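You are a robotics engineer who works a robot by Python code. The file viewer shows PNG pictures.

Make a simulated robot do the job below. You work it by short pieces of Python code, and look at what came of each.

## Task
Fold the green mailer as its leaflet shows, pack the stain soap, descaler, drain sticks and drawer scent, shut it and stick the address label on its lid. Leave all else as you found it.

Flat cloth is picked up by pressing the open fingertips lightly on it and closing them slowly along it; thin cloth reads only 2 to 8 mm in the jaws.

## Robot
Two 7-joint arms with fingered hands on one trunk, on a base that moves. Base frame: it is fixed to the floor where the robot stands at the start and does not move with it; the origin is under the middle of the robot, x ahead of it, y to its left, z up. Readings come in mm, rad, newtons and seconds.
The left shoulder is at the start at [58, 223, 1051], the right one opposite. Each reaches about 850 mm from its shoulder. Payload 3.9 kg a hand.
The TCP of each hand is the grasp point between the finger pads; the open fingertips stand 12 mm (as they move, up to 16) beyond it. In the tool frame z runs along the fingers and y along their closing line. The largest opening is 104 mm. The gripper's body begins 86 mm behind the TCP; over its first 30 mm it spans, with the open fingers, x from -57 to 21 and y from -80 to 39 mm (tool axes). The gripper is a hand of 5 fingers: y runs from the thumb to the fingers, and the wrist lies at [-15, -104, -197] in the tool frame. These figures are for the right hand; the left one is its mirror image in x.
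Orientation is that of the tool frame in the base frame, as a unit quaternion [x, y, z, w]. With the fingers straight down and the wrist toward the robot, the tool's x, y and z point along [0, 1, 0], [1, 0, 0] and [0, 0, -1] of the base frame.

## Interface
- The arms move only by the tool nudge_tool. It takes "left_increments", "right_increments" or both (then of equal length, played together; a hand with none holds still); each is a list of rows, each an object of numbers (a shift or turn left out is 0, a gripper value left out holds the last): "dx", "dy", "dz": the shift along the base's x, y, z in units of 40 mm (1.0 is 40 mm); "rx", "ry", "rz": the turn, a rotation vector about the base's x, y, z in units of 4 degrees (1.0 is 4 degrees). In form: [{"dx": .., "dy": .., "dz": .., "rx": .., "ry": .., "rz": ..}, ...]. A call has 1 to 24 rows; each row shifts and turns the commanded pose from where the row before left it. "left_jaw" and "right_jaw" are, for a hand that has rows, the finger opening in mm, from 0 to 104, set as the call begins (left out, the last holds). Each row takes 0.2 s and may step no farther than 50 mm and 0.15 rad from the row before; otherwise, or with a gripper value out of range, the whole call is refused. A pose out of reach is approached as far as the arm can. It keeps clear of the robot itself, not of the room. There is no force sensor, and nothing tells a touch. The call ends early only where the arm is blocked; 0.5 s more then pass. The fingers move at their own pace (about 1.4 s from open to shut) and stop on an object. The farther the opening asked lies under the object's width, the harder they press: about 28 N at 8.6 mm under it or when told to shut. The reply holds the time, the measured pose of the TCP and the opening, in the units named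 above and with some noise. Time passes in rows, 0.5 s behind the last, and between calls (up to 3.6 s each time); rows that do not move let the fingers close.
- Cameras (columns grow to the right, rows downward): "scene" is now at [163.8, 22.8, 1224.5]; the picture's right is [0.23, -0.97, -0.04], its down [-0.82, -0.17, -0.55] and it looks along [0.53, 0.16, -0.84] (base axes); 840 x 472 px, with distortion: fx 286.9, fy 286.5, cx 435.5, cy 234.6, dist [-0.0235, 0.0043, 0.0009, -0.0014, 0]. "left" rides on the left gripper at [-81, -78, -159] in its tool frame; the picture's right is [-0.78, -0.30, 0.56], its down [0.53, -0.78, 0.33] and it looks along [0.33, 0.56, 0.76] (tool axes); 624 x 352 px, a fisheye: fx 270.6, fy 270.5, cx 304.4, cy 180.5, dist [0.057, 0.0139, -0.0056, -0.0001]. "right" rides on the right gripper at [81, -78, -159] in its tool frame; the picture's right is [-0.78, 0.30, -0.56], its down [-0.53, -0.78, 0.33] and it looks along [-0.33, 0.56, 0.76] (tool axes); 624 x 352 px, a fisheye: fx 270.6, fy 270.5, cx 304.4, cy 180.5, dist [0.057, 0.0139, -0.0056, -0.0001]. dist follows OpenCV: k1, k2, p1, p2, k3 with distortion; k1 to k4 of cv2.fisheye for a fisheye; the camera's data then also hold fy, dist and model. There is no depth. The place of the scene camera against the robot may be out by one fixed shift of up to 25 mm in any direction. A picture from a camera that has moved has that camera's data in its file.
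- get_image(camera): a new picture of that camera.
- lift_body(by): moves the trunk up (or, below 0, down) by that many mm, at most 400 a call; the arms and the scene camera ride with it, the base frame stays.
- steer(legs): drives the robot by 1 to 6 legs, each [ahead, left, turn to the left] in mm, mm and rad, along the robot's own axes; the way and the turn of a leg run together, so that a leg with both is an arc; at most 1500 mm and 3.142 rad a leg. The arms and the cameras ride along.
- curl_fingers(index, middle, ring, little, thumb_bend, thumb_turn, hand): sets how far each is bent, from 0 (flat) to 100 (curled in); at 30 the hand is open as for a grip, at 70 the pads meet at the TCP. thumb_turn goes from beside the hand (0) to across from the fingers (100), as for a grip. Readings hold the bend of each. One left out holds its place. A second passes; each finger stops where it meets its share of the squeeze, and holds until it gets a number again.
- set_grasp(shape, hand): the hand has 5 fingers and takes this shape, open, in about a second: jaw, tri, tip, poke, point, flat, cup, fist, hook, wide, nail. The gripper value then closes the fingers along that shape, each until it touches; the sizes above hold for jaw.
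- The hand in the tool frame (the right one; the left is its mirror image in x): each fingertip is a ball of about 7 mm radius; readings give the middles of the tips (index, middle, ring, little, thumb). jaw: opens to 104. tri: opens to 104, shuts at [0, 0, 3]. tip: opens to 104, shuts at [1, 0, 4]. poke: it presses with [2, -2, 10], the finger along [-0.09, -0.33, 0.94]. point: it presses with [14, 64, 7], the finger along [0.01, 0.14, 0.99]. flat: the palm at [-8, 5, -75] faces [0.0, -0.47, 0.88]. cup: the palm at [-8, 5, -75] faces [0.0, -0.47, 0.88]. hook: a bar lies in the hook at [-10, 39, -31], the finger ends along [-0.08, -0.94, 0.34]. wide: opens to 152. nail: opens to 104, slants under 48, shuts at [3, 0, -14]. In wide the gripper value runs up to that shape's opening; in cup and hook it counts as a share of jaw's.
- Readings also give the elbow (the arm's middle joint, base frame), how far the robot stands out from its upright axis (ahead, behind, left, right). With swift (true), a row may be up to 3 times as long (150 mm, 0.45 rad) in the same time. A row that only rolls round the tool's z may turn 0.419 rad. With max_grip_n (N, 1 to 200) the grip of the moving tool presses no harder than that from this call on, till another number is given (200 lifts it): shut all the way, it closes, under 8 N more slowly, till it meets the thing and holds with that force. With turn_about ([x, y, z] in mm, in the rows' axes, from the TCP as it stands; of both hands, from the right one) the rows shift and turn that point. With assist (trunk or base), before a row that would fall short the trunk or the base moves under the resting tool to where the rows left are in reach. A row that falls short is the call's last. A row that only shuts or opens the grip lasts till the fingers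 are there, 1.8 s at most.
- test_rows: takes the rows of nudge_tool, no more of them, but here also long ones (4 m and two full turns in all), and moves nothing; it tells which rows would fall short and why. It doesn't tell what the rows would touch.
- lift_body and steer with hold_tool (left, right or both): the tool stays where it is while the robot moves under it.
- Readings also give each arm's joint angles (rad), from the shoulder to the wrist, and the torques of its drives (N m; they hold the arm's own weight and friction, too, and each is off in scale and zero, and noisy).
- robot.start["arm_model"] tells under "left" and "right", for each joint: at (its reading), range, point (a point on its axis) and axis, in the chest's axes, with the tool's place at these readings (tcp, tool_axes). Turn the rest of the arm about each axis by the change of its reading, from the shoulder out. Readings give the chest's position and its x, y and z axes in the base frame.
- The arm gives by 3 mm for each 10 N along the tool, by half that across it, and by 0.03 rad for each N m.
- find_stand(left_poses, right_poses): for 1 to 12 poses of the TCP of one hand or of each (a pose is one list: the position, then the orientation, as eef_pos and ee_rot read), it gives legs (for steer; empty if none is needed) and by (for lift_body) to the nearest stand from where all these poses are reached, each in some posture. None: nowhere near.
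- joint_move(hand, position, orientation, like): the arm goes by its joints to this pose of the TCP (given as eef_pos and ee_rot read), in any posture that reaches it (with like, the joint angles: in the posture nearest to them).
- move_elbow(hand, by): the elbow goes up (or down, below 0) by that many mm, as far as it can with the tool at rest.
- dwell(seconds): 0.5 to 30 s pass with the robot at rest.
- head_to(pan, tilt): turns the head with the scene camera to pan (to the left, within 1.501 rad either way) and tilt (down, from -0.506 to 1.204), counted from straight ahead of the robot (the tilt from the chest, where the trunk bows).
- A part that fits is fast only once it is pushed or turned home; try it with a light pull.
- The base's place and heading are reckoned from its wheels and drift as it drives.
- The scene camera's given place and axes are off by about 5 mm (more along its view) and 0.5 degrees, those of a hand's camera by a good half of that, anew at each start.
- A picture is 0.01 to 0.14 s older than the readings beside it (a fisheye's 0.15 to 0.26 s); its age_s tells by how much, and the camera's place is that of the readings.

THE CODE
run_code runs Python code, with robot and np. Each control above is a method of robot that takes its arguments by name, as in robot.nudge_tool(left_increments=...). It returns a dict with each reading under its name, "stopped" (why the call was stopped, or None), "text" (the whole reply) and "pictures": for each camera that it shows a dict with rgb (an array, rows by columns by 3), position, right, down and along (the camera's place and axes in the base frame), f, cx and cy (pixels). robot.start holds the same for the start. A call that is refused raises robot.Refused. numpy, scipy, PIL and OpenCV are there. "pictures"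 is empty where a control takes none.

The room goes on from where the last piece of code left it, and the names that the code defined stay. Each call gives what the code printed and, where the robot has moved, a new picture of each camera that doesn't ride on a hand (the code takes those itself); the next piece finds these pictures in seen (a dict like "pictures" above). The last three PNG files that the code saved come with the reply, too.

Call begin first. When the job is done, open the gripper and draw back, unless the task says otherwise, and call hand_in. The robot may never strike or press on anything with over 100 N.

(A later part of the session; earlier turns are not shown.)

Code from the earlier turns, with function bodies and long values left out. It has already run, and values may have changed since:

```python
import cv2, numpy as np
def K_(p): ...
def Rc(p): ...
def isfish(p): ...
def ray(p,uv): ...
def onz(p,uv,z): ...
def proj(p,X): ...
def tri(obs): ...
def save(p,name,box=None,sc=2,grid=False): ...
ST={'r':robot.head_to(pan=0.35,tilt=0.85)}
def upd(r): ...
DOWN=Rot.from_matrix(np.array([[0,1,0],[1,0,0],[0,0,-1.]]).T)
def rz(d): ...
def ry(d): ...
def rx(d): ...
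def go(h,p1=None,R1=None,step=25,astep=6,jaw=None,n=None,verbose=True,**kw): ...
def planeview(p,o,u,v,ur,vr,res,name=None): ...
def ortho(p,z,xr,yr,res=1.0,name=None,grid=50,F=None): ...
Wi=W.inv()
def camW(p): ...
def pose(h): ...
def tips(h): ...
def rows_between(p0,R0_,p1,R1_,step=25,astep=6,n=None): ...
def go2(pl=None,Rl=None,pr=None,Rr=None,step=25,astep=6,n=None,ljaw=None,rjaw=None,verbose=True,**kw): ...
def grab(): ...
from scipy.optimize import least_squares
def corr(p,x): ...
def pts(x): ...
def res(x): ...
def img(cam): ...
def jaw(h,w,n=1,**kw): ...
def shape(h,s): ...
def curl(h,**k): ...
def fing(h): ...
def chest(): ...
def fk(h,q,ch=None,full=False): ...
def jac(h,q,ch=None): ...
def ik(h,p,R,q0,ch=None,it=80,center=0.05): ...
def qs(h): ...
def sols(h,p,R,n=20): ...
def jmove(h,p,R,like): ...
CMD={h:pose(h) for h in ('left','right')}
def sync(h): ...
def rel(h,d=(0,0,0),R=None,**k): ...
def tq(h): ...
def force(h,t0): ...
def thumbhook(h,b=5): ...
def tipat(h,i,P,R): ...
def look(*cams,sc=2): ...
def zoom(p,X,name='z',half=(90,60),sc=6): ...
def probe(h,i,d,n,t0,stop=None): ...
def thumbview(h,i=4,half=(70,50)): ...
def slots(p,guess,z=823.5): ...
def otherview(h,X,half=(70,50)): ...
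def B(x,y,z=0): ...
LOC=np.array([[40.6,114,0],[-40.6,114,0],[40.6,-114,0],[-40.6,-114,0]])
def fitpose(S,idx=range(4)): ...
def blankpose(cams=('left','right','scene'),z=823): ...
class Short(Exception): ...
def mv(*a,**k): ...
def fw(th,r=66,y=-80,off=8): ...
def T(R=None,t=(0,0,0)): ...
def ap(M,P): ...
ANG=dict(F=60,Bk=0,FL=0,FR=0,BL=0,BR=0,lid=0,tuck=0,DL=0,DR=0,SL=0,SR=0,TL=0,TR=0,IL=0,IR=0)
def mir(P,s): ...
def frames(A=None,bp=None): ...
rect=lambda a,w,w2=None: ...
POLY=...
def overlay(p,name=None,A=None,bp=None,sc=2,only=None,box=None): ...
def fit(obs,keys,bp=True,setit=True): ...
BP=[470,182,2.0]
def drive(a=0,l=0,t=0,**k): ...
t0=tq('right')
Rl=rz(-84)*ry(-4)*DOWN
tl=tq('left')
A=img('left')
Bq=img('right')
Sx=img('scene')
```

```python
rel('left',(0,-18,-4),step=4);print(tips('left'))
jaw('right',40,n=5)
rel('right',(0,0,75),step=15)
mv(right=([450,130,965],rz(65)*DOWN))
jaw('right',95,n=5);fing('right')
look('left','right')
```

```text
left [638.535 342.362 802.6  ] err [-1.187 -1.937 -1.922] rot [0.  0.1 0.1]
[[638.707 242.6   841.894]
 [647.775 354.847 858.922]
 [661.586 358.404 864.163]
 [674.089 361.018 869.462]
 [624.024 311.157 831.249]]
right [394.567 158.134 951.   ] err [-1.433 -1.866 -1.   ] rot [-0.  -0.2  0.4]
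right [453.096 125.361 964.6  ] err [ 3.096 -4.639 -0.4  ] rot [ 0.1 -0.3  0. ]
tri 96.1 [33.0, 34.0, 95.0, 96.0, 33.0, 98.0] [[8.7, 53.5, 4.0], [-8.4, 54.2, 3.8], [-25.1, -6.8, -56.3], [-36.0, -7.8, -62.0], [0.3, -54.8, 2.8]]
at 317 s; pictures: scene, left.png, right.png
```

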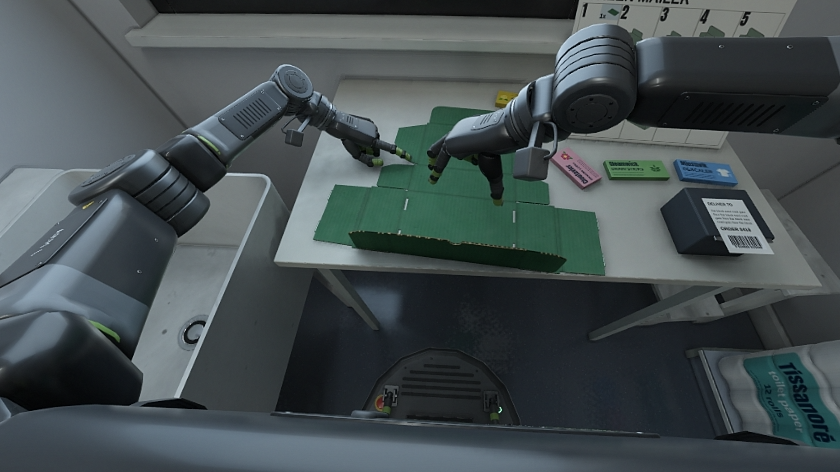

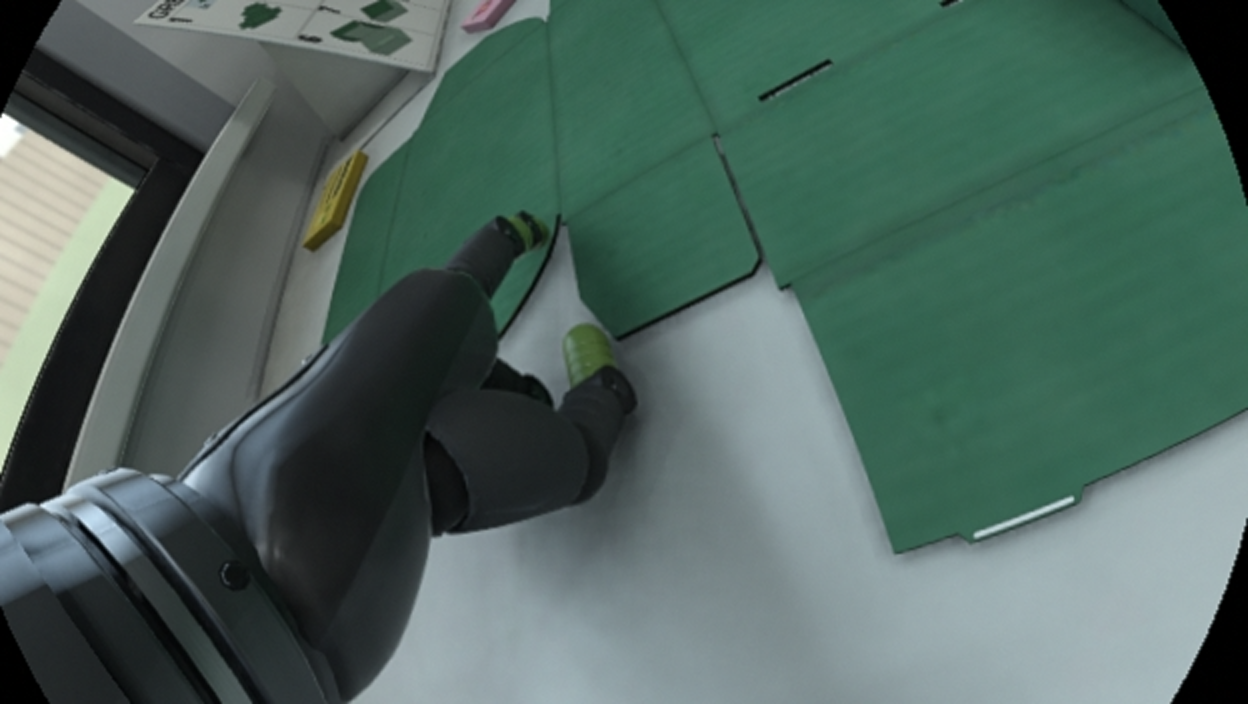

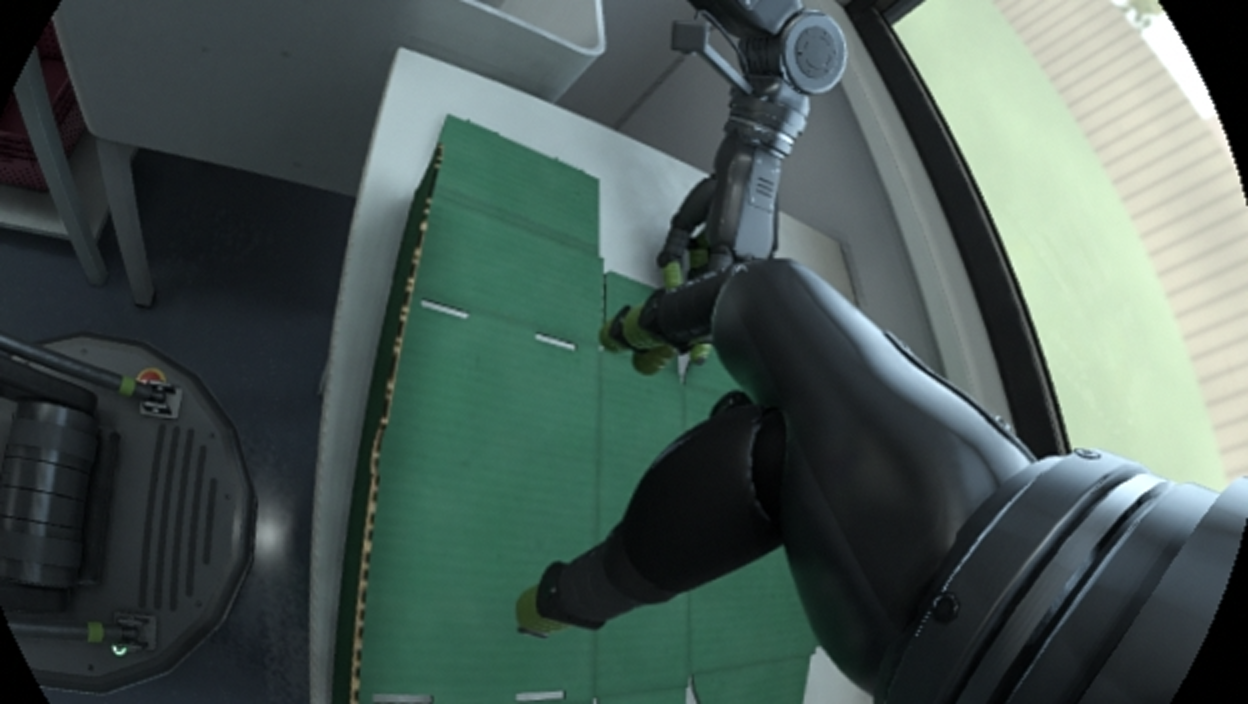

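```python
mv(left=[(CMD['left'][0]+[0,0,120],None),([540,380,990],rz(-60)*DOWN)])
shape('right','jaw');jaw('right',50,n=5)
BP[:]=[470,118,-3]
A=img('left');overlay(A,'a');blankpose()
```

```text
left [537.587 378.183 990.7  ] err [-2.413 -1.817  0.7  ] rot [-0.1 -0.2  0.2]
left [[515.5, 243.7], [435.6, 249.9], [480.2, -7.3], [415.0, 21.9]] ([461.6, 127.0, -7.36], 16.1)
code24:9: RuntimeWarning: divide by zero encountered in divide
  g=a[...,1]-a[...,0]; m=np.median(g); w=np.clip((m-g)/m,0,1)
code24:9: RuntimeWarning: invalid value encountered in divide
  g=a[...,1]-a[...,0]; m=np.median(g); w=np.clip((m-g)/m,0,1)
right [[514.6, 240.7], [408.1, 236.1], [nan, nan], [nan, nan]] ([466.3, 124.5, 2.47], 12.7)
scene [[514.1, 241.2], [435.3, 244.9], [493.0, 12.5], [407.5, 8.1]] ([462.5, 126.7, -5.31], 8.8)
at 323 s; pictures: scene, a.png
```

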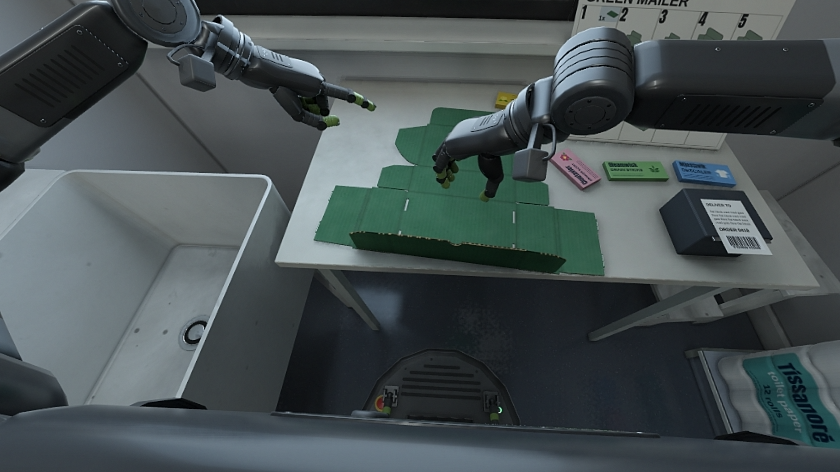

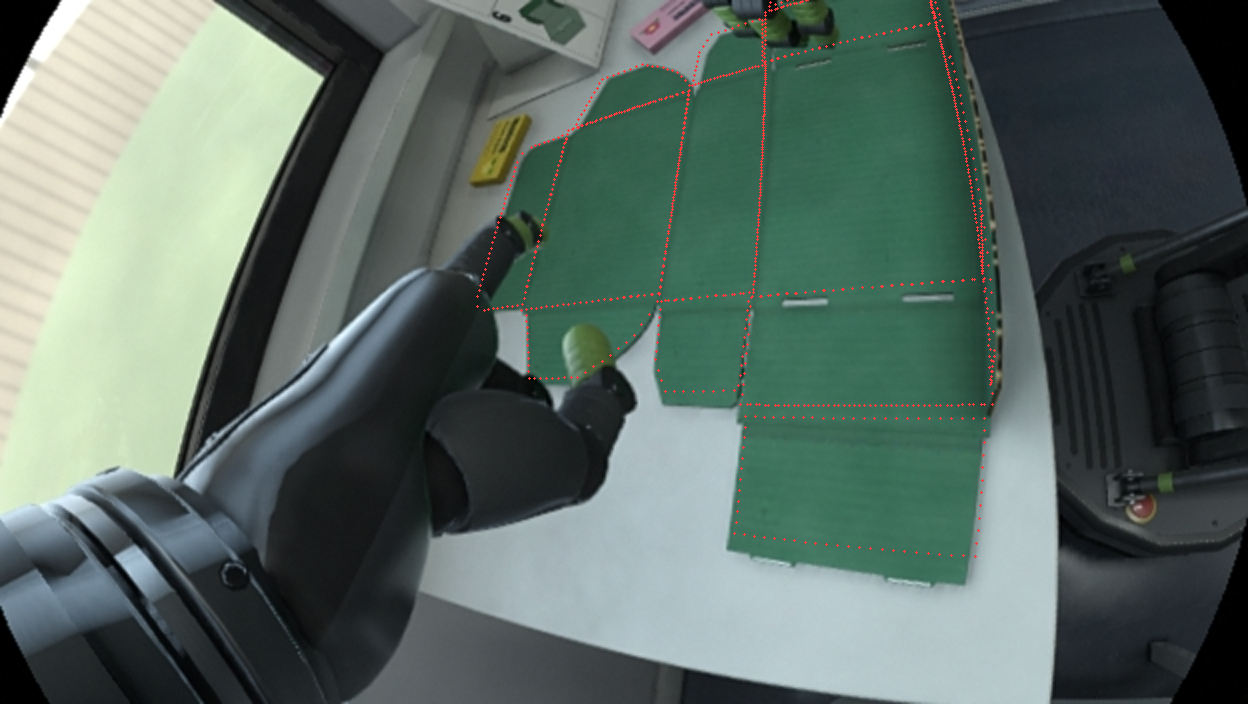

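```python
Sx=img('scene')
def SL(p,*uvs):
    return [(p,uv,'base',l[:2]) for uv,l in zip(uvs,LOC) if uv is not None]
fit(SL(A,(402.5,150.5),(464,148.5),(406.5,31.5),(453.5,23))+[(Sx,(350,234),'FL',(72,60)),(Sx,(566,259),'FR',(72,-60))],['F'])
Rr=rz(BP[2])*DOWN
mv(right=(B(-76,0,125),Rr),left=([600,440,1000],rz(-76)*ry(-4)*DOWN));print(qs('right'))
mv(right=(B(-76,0,50),Rr),step=12)
t0=tq('right')
jaw('right',0,n=7,max_grip_n=22);fing('right');print(force('right',t0))
mv(right=(B(-74,0,110),Rr),step=8)
mv(right=([430,155,1040],rz(0)*ry(-5)*DOWN),step=8)
mv(right=([450,155,1125],rz(0)*ry(-8)*DOWN),step=8);fing('right');print(qs('right'))
P=look('left','right')
```

```text
{'F': 86.3} [464.9 132.6  -4.6] res 2.0
left [599.009 438.812 998.2  ] err [-0.991 -1.188 -1.8  ] rot [-0.1 -0.1 -0.1]
right [389.73  137.202 946.   ] err [ 0.634 -1.406 -1.   ] rot [-0.1 -0.1  0.3]
[ 1.726  0.271 -1.73   2.327  1.009 -1.754  2.119]
right [390.715 135.553 871.7  ] err [ 1.619 -3.056 -0.3  ] rot [-0.2 -0.1  0.3]
jaw 0.0 [70.0, 71.0, 71.0, 72.0, 68.0, 100.0] [[5.2, 2.9, 4.1], [-11.7, 3.1, 2.9], [-27.8, 1.3, 0.8], [-43.3, 0.8, -12.4], [1.4, -9.1, 3.0]]
[-0.681  0.248  0.735]
right [392.248 135.941 933.5  ] err [ 1.158 -2.509  1.5  ] rot [-0.1  0.1  0.3]
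right [ 431.862  151.663 1042.4  ] err [ 1.862 -3.337  2.4  ] rot [-0.  -0.   0.1]
right [ 452.052  151.695 1125.1  ] err [ 2.052 -3.305  0.1  ] rot [-0.  0. -0.]
jaw 0.0 [70.0, 71.0, 72.0, 72.0, 68.0, 100.0] [[6.4, 4.7, 5.8], [-10.1, 3.7, 4.7], [-26.8, 0.6, -0.6], [-43.3, 0.8, -12.4], [-0.2, -7.6, 2.3]]
[ 2.026  0.321 -1.438  2.103  1.264 -1.759  1.731]
at 340 s; pictures: scene, left.png, right.png
```

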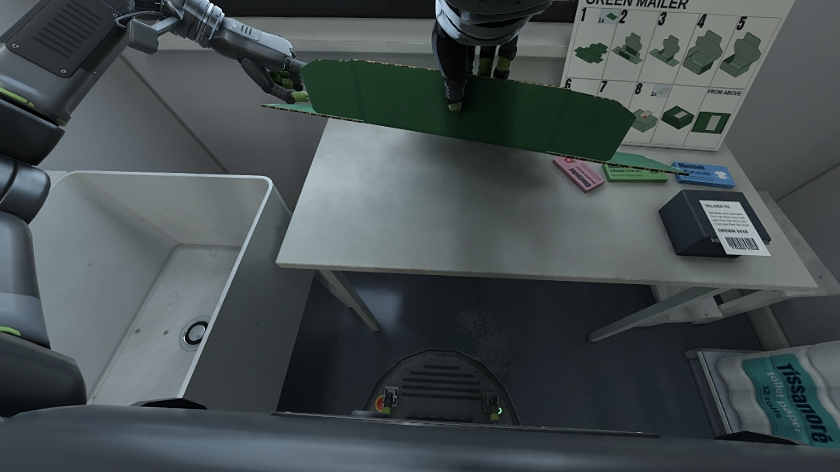

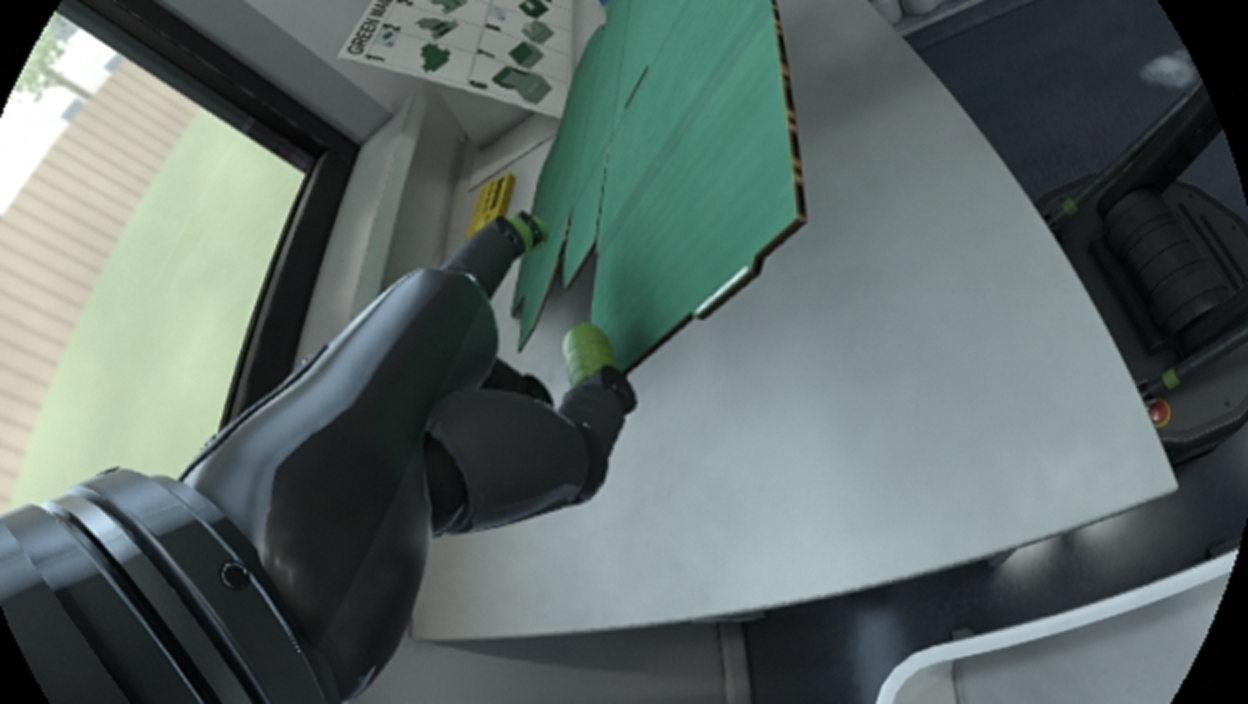

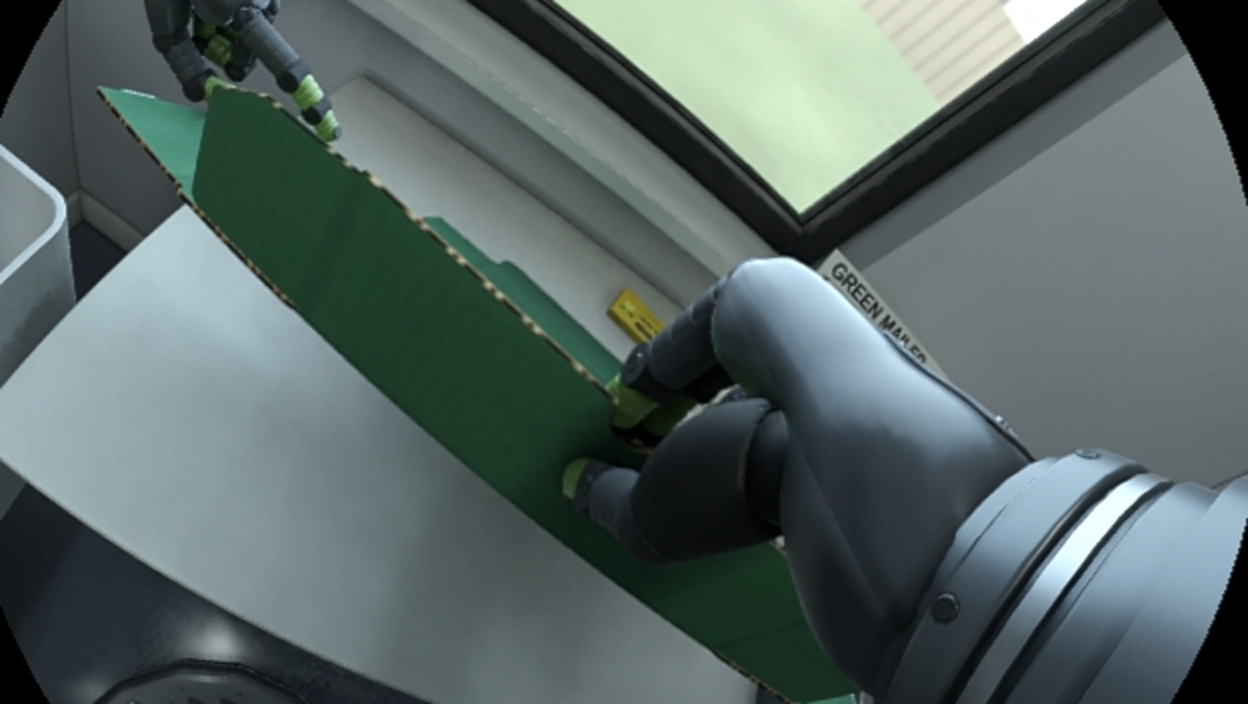

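```python
def frames(A=None,bp=None):
    A={**ANG,**(A or {})};bp=BP if bp is None else bp
    if len(bp)==3: M0=T(rz(bp[2]),(bp[0],bp[1],823.0))
    else: M0=T(rz(bp[2])*ry(bp[4])*rx(bp[5]),(bp[0],bp[1],bp[3]))
    Fr={'base':M0}
    def ch(M,t,yaw,a): return M@T(rz(yaw),t)@T(ry(-a))
    Fr['F']=ch(M0,(-76.5,0,0),180,A['F']);Fr['Bk']=ch(M0,(76.5,0,0),0,A['Bk'])
    Fr['FL']=ch(Fr['F'],(0,-117,0),-90,A['FL']);Fr['FR']=ch(Fr['F'],(0,117,0),90,A['FR'])
    Fr['BL']=ch(Fr['Bk'],(0,117,0),90,A['BL']);Fr['BR']=ch(Fr['Bk'],(0,-117,0),-90,A['BR'])
    Fr['lid']=ch(Fr['Bk'],(78,0,0),0,A['lid']);Fr['tuck']=ch(Fr['lid'],(150,0,0),0,A['tuck'])
    Fr['DL']=ch(Fr['lid'],(0,110,0),90,A['DL']);Fr['DR']=ch(Fr['lid'],(0,-110,0),-90,A['DR'])
    for s,k in ((1,'L'),(-1,'R')):
        Fr['S'+k]=ch(M0,(0,120.5*s,0),90*s,A['S'+k]);Fr['T'+k]=ch(Fr['S'+k],(78,0,0),0,A['T'+k]);Fr['I'+k]=ch(Fr['T'+k],(8,0,0),0,A['I'+k])
    return Fr
def fit6(obs,keys,b0,a0=None,extra=None):
    a0={**ANG,**(a0 or {})};x0=np.r_[b0,[a0[k] for k in keys]].astype(float)
    def f(x):
        Fr=frames({**a0,**dict(zip(keys,x[6:]))},list(x[:6]))
        return np.concatenate([proj(p,ap(Fr[k],[l[0],l[1],0]))[0]-np.array(uv) for p,uv,k,l in obs]+[(x-x0)*np.r_[[0.01]*6,[0.2]*len(keys)]]+([extra(Fr)] if extra else []))
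    s=least_squares(f,x0);A={**a0,**dict(zip(keys,s.x[6:]))}
    print({k:round(float(A[k]),1) for k in keys},s.x[:6].round(1),'res',np.abs(s.fun[:2*len(obs)]).reshape(-1,2).max(1).round(1))
    return A,list(s.x[:6])
A,Bq=P['left'],P['right'];Sx=img('scene')
obs=[(A,(402.5,110),'IL',(75,70.5)),(A,(285,105),'lid',(0,110)),(A,(260,175.5),'DL',(68,-119)),(A,(283,144),'BL',(72,-60)),(A,(318.5,44),'base',(40.6,114)),
(Bq,(49,44),'IL',(75,70.5)),(Bq,(107.5,42.5),'FL',(72,60)),(Bq,(220,108.5),'DL',(68,-119)),(Sx,(261,105),'IL',(75,70.5)),(Sx,(688,174),'IR',(75,-70.5)),(Sx,(300,69),'FL',(72,60)),(Sx,(636,117),'FR',(72,-60))]
Af,bf=fit6(obs,['F','Bk','lid','SL','SR'],[510,150,-3,1030,38,0],dict(F=60,Bk=8,lid=5,tuck=3,SL=-3,SR=-3))
Fr=frames(Af,bf)
for k in ('lid','DL','BL','IL','tuck'): print(k,ap(Fr[k],POLY[k]).round(0).tolist())
print(tips('left'))
overlay(A,'a',Af,bf)
```

```text
{'F': 57.4, 'Bk': 2.6, 'lid': -0.1, 'SL': -1.4, 'SR': 0.7} [ 506.3  141.4  -12.5 1029.8   35.5   -1.2] res [1.6 3.8 0.9 0.4 0.3 2.  0.8 0.8 2.  2.2 0.4 2.9]
lid [[609.0, 6.0, 945.0], [732.0, -21.0, 863.0], [776.0, 195.0, 859.0], [654.0, 222.0, 941.0]]
DL [[654.0, 221.0, 941.0], [662.0, 237.0, 938.0], [674.0, 252.0, 931.0], [693.0, 264.0, 921.0], [721.0, 276.0, 905.0], [765.0, 267.0, 875.0], [771.0, 196.0, 863.0]]
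BL [[593.0, 242.0, 982.0], [608.0, 308.0, 980.0], [611.0, 312.0, 978.0], [655.0, 302.0, 950.0], [660.0, 276.0, 943.0], [652.0, 229.0, 943.0]]
IL [[605.0, 331.0, 982.0], [617.0, 405.0, 981.0], [505.0, 430.0, 1063.0], [489.0, 357.0, 1067.0]]
tuck [[733.0, -15.0, 863.0], [779.0, -26.0, 836.0], [790.0, -22.0, 829.0], [797.0, -12.0, 827.0], [833.0, 159.0, 824.0], [831.0, 171.0, 826.0], [822.0, 179.0, 832.0], [775.0, 189.0, 859.0]]
[[ 609.515  345.118 1030.663]
 [ 606.154  452.773 1054.828]
 [ 619.333  458.189 1060.106]
 [ 631.345  462.493 1065.439]
 [ 587.657  407.441 1026.253]]
at 340 s; pictures: a.png
```

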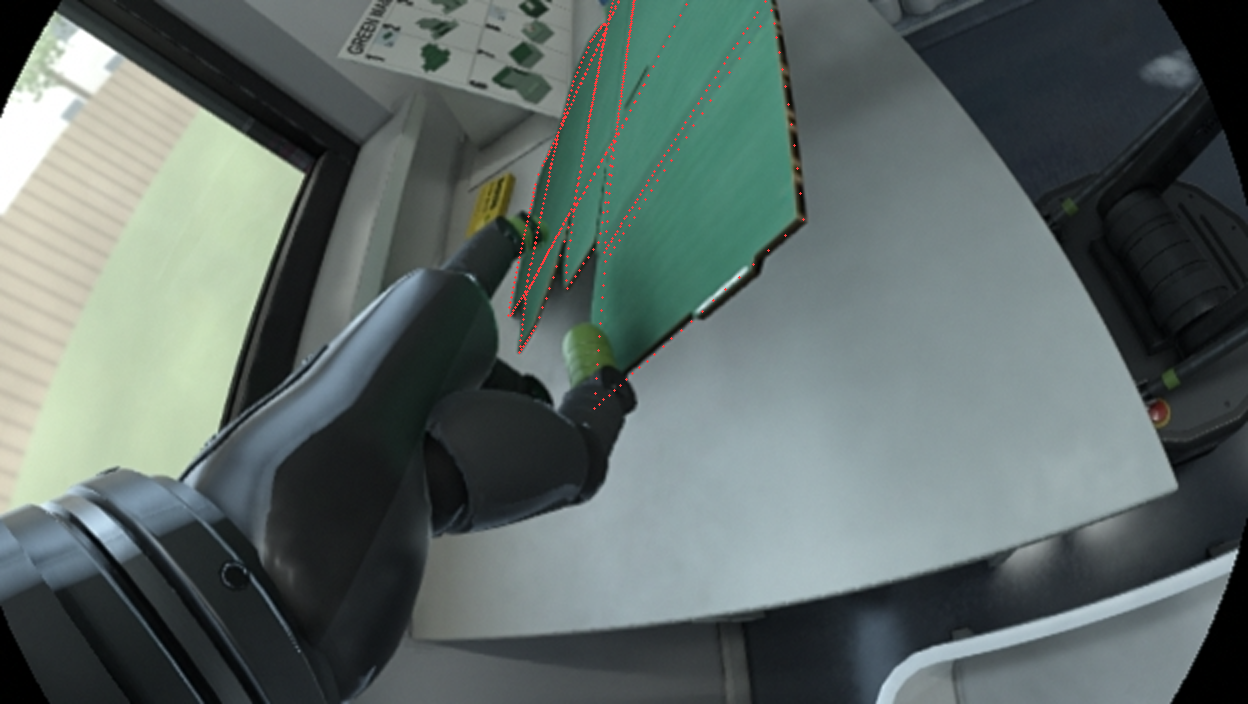

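```python
mv(left=([590,520,1020],None))
shape('left','flat');shape('left','flat');shape('left','flat');fing('left')
mv(right=([415,150,1115],rz(16)*ry(-8)*DOWN),step=4,astep=1.5)
r=upd(robot.lift_body(by=-50,hold_tool='both'));print(r['stopped'],chest()[0]);sync('left');sync('right');print(CMD)
Rl=rz(-86)*ry(-14)*DOWN
for tp in ([650,360,840],[650,200,836]):
    p,R=tipat('left',0,tp,Rl);q,e,m,PP=ik('left',p,R,qs('left'));print(p,q,round(e,1),PP[3],PP[5],'cam',p+R.apply([-81,-78,-159]))
P=look('left','right')
```

```text
left [ 589.088  518.214 1019.1  ] err [-0.912 -1.786 -0.9  ] rot [-0.2 -0.2 -0.1]
flat 96.2 [0.0, 0.0, 0.0, 1.0, 70.0, 0.0] [[-12.3, 95.8, -25.4], [11.0, 105.8, -19.3], [32.8, 96.8, -23.7], [54.1, 75.1, -35.9], [-39.7, 56.9, -47.0]]
right [ 415.937  147.902 1115.7  ] err [ 0.937 -2.098  0.7  ] rot [ 0.1 -0.  -0.1]
None [  57.862  147.049 1114.1  ]
{'left': (array([ 590.   ,  518.941, 1020.4  ]), Rotation.from_matrix(array([[ 0.971,  0.24 ,  0.02 ],
                            [ 0.241, -0.968, -0.071],
                            [ 0.002,  0.074, -0.997]]))), 'right': (array([ 415.762,  147.434, 1115.7  ]), Rotation.from_matrix(array([[-0.273,  0.952,  0.136],
                            [ 0.962,  0.27 ,  0.041],
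                            [ 0.002,  0.142, -0.99 ]])))}
[656.215 447.456 792.178] [ 1.254  0.497 -0.726  0.388  1.732 -1.618 -1.759] 0.0 [ 372.929  515.548 1006.108] [660.847 597.202 958.266] cam [567.449 555.676 927.585]
[656.215 287.456 788.178] [ 1.109  0.425 -0.803  0.87   1.728 -1.349 -1.359] 0.0 [363.019 492.861 961.095] [660.857 437.193 954.278] cam [567.449 395.676 923.585]
at 347 s; pictures: scene, left.png, right.png
```

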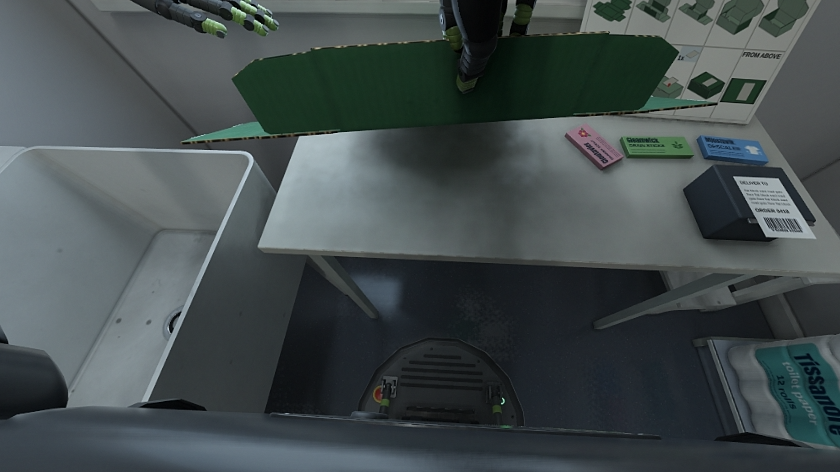

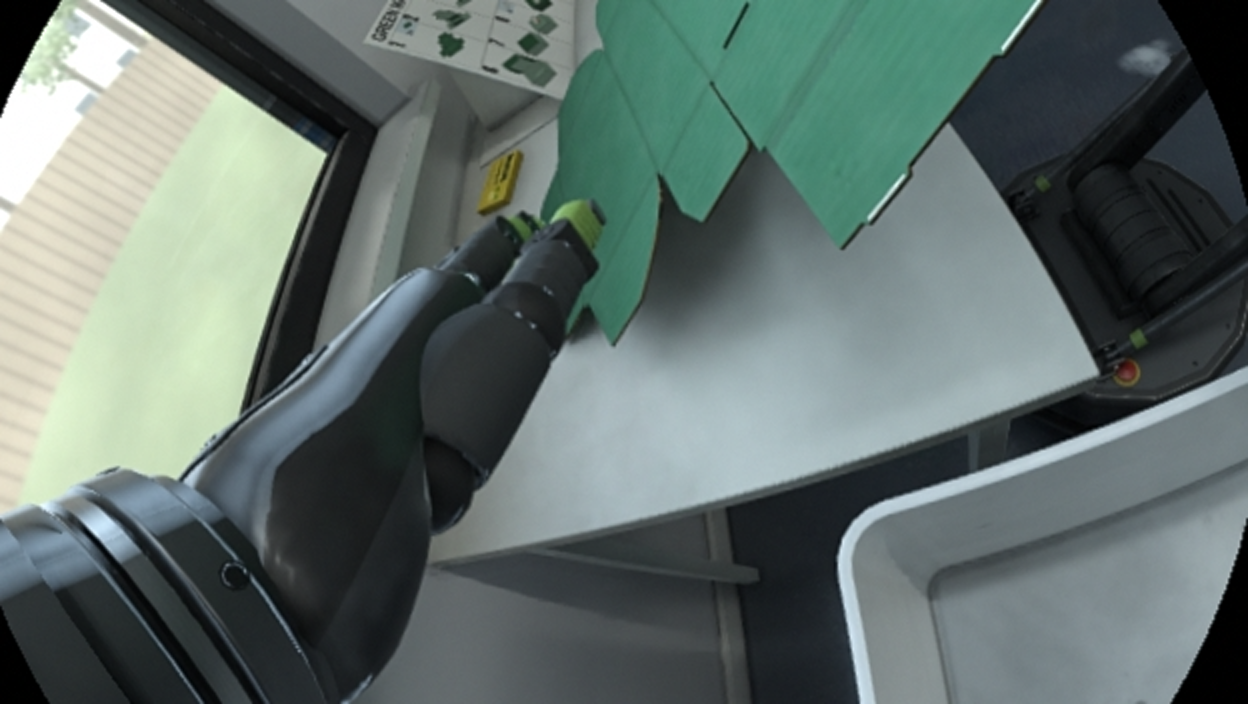

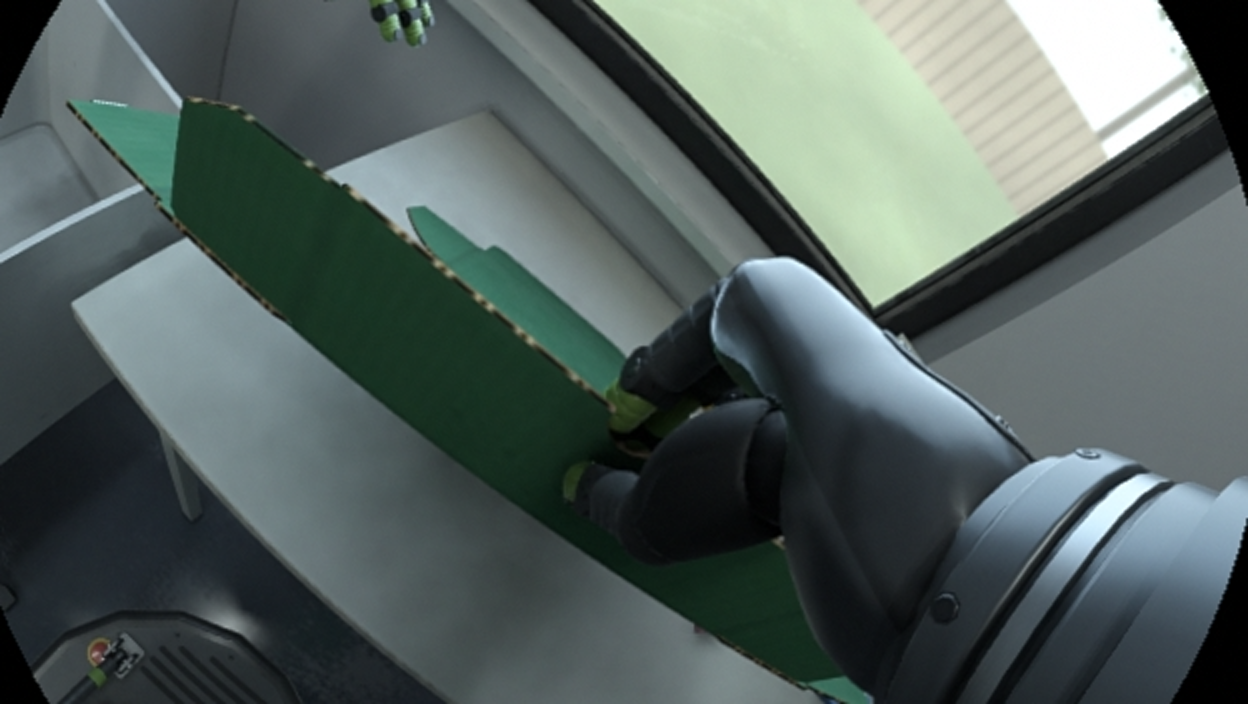

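```python
A,Bq=P['left'],P['right'];Sx=img('scene')
obs=[(A,(421.5,124),'IL',(75,-70.5)),(A,(329.5,87),'lid',(0,110)),(A,(306.5,172),'DL',(68,-119)),(A,(350,110.5),'BL',(72,-60)),(A,(368,13),'base',(40.6,114)),
(Bq,(34,51),'IL',(75,70.5)),(Bq,(92.5,49.5),'FL',(72,60)),(Bq,(212,103.5),'DL',(68,-119)),(Sx,(182,141.5),'IL',(75,70.5)),(Sx,(717,104),'IR',(75,-70.5)),(Sx,(233,77),'FL',(72,60)),(Sx,(679,52),'FR',(72,-60))]
Af,bf=fit6(obs,['F','Bk','lid','SL','SR'],[480,150,3,1020,35,0],dict(F=60,Bk=2,lid=0,tuck=0,SL=-1,SR=-1))
Fr=frames(Af,bf)
for k in ('lid','DL','BL','IL','tuck'): print(k,ap(Fr[k],POLY[k]).round(0).tolist())
print(tri([(A,(424,262)),(Sx,(249,153.5))]))
```

```text
{'F': 54.9, 'Bk': 2.0, 'lid': 0.7, 'SL': -1.1, 'SR': 0.6} [ 473.1  156.9    7.1 1023.    34.6   -0.7] res [0.5 3.8 0.8 1.4 0.6 0.8 1.5 0.8 2.5 2.1 0.2 1.5]
lid [[615.0, 64.0, 939.0], [741.0, 79.0, 859.0], [713.0, 298.0, 857.0], [586.0, 282.0, 936.0]]
DL [[587.0, 282.0, 936.0], [589.0, 299.0, 933.0], [596.0, 317.0, 927.0], [610.0, 335.0, 917.0], [632.0, 356.0, 901.0], [678.0, 362.0, 873.0], [707.0, 297.0, 861.0]]
BL [[523.0, 281.0, 977.0], [515.0, 348.0, 976.0], [517.0, 353.0, 974.0], [561.0, 358.0, 945.0], [574.0, 336.0, 939.0], [583.0, 288.0, 938.0]]
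IL [[505.0, 369.0, 978.0], [492.0, 443.0, 978.0], [377.0, 429.0, 1058.0], [386.0, 354.0, 1061.0]]
tuck [[741.0, 85.0, 859.0], [787.0, 91.0, 830.0], [796.0, 97.0, 824.0], [799.0, 110.0, 821.0], [776.0, 282.0, 819.0], [771.0, 294.0, 822.0], [760.0, 298.0, 828.0], [713.0, 292.0, 857.0]]
(array([539.211, 533.384, 864.727]), [0.9, 0.9])
at 347 s; pictures: none, as the robot has not moved
```

```python
Rl=rz(-81)*ry(-14)*DOWN
p,R=tipat('left',0,[612,385,838],Rl);q,e,m,PP=ik('left',p,R,qs('left'));print(q,e,PP[3],PP[5],p+R.apply([-87,-89,-174]))
mv(left=tipat('left',0,[628,400,1020],Rl),right=([415,150,1120],rz(16)*ry(-16)*DOWN),step=10,astep=2)
mv(left=tipat('left',0,[628,392,870],Rl),step=15)
mv(left=tipat('left',0,[630,375,845],Rl),step=10);print(tips('left'),Wi.apply(ST['r']['left_elbow']))
P=look('left','right')
```

```text
[ 1.006  0.758 -0.693  0.902  1.864 -1.491 -1.52 ] 2.965959386592103e-13 [301.527 586.556 970.828] [602.139 622.24  956.273] [504.546 585.924 937.479]
left [626.63  486.989 971.6  ] err [ 0.062 -0.676 -0.578] rot [0.1 0.  0.1]
right [ 414.858  150.441 1120.2  ] err [-0.142  0.441  0.2  ] rot [-0.1 -0.   0.2]
left [626.299 478.679 821.3  ] err [-0.269 -0.986 -0.878] rot [0.1 0.  0.1]
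left [627.943 461.089 796.3  ] err [-0.625 -1.575 -0.878] rot [ 0.2 -0.   0.1]
[[629.595 373.25  843.794]
 [654.375 365.93  840.267]
 [674.341 379.059 842.408]
 [691.556 406.121 849.097]
 [595.715 411.277 855.484]] [315.568 585.035 998.9  ]
at 353 s; pictures: scene, left.png, right.png
```

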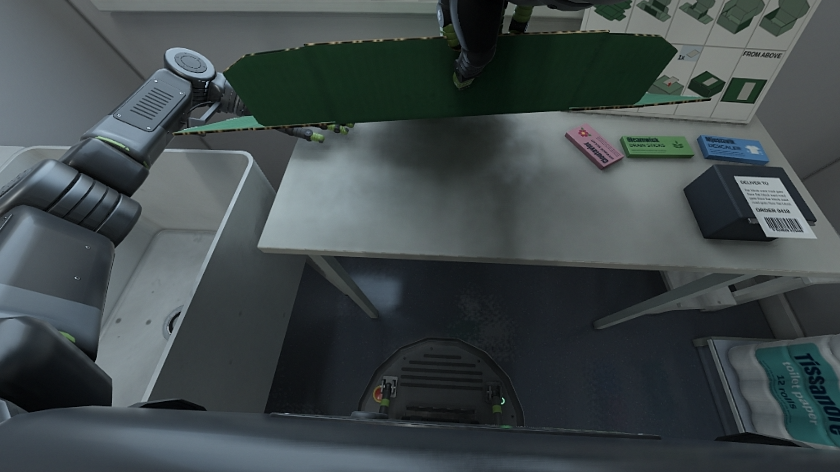

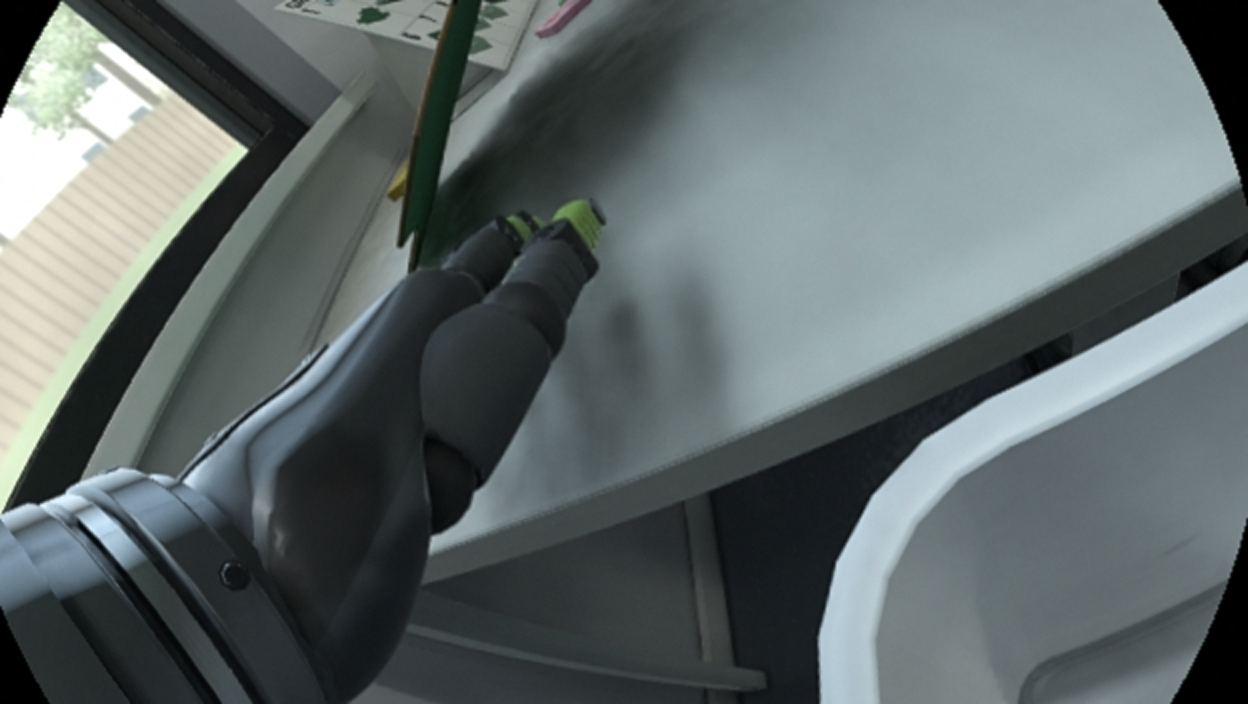

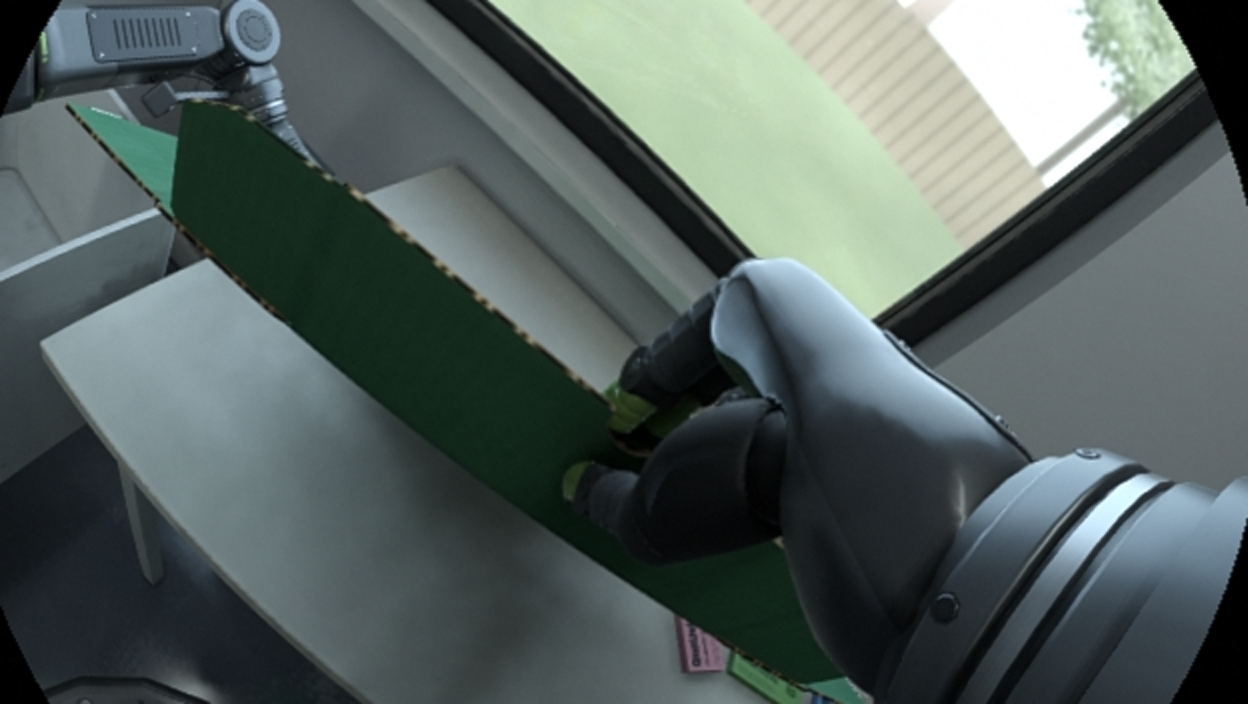

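```python
tl=tq('left');Rl=rz(-83)*ry(-14)*DOWN
mv(left=tipat('left',0,[630,310,838],Rl),step=8);print(force('left',tl))
a=img('left')
mv(left=tipat('left',0,[636,258,838],Rl),step=6);print(force('left',tl),tips('left'))
b=img('left');save(np.vstack([a['rgb'],b['rgb']]),'a',sc=1.6)
```

```text
left [631.645 397.891 789.8  ] err [ 0.016  0.229 -0.378] rot [ 0. -0.  0.]
[-0.103 -0.018 -0.489]
left [636.308 345.543 789.1  ] err [-1.321 -0.119 -1.078] rot [ 0. -0.  0.]
[-1.275  1.165  0.326] [[634.694 257.847 836.859]
 [659.185 249.6   833.357]
 [679.625 261.984 835.46 ]
 [697.833 288.407 842.069]
 [602.25  297.141 848.43 ]]
at 358 s; pictures: scene, a.png
```

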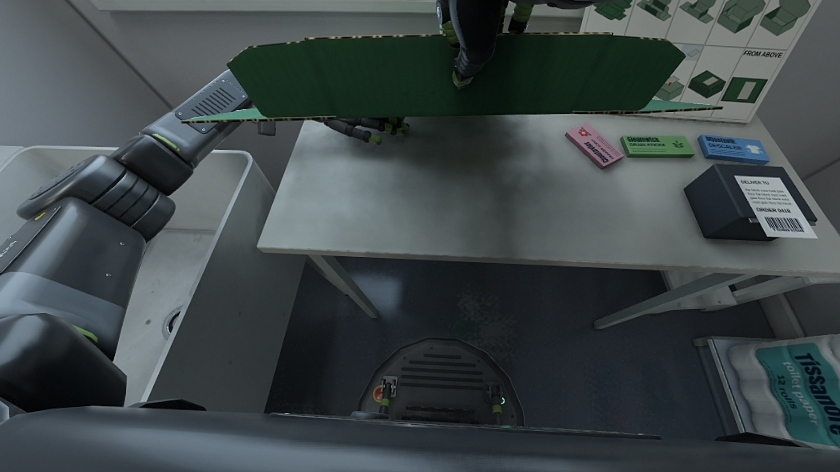

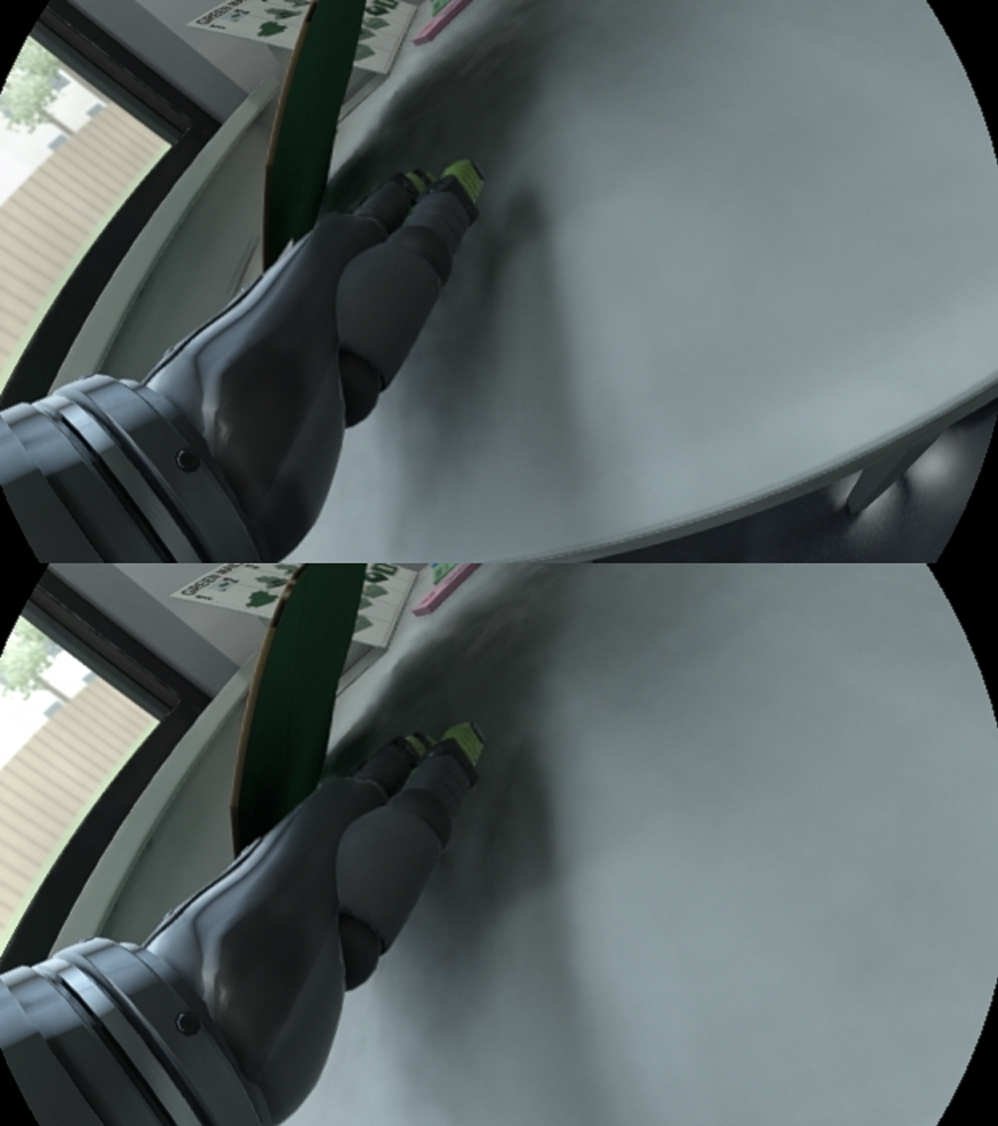

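```python
Rw=[];Lw=[]
for f,z,x,pit in ((0.25,1060,395,-10),(0.5,1000,380,-5),(0.75,940,371,0),(1.0,876,372,0)):
    Rw.append(([x,148,z],rz(15)*ry(pit)*DOWN));Lw.append(tipat('left',0,[636+24*f,256,838+4*f],Rl))
mv(left=Lw[:2],right=Rw[:2],step=7,astep=2);a=img('scene');print(qs('right'))
mv(left=Lw[2:],right=Rw[2:],step=7,astep=2);print(qs('right'),qs('left'))
save(a,'a',sc=1);P=look('left','right')
```

```text
left [648.46  342.067 790.6  ] err [-1.169 -1.595 -1.578] rot [ 0. -0.  0.]
right [380.66  148.921 998.7  ] err [ 0.66   0.921 -1.3  ] rot [-0.2 -0.2  0.2]
[ 1.948  0.346 -1.461  2.436  1.187 -1.693  1.81 ]
left [660.609 342.009 793.5  ] err [-1.02  -1.653 -0.678] rot [ 0.  -0.1  0.1]
right [372.985 145.812 875.9  ] err [ 0.985 -2.188 -0.1  ] rot [-0.  -0.2  0.2]
[ 1.728  0.307 -1.768  2.442  0.848 -1.625  1.906] [ 1.229  0.583 -1.108  0.857  2.042 -1.26  -1.433]
at 366 s; pictures: scene, a.png, left.png, right.png
```

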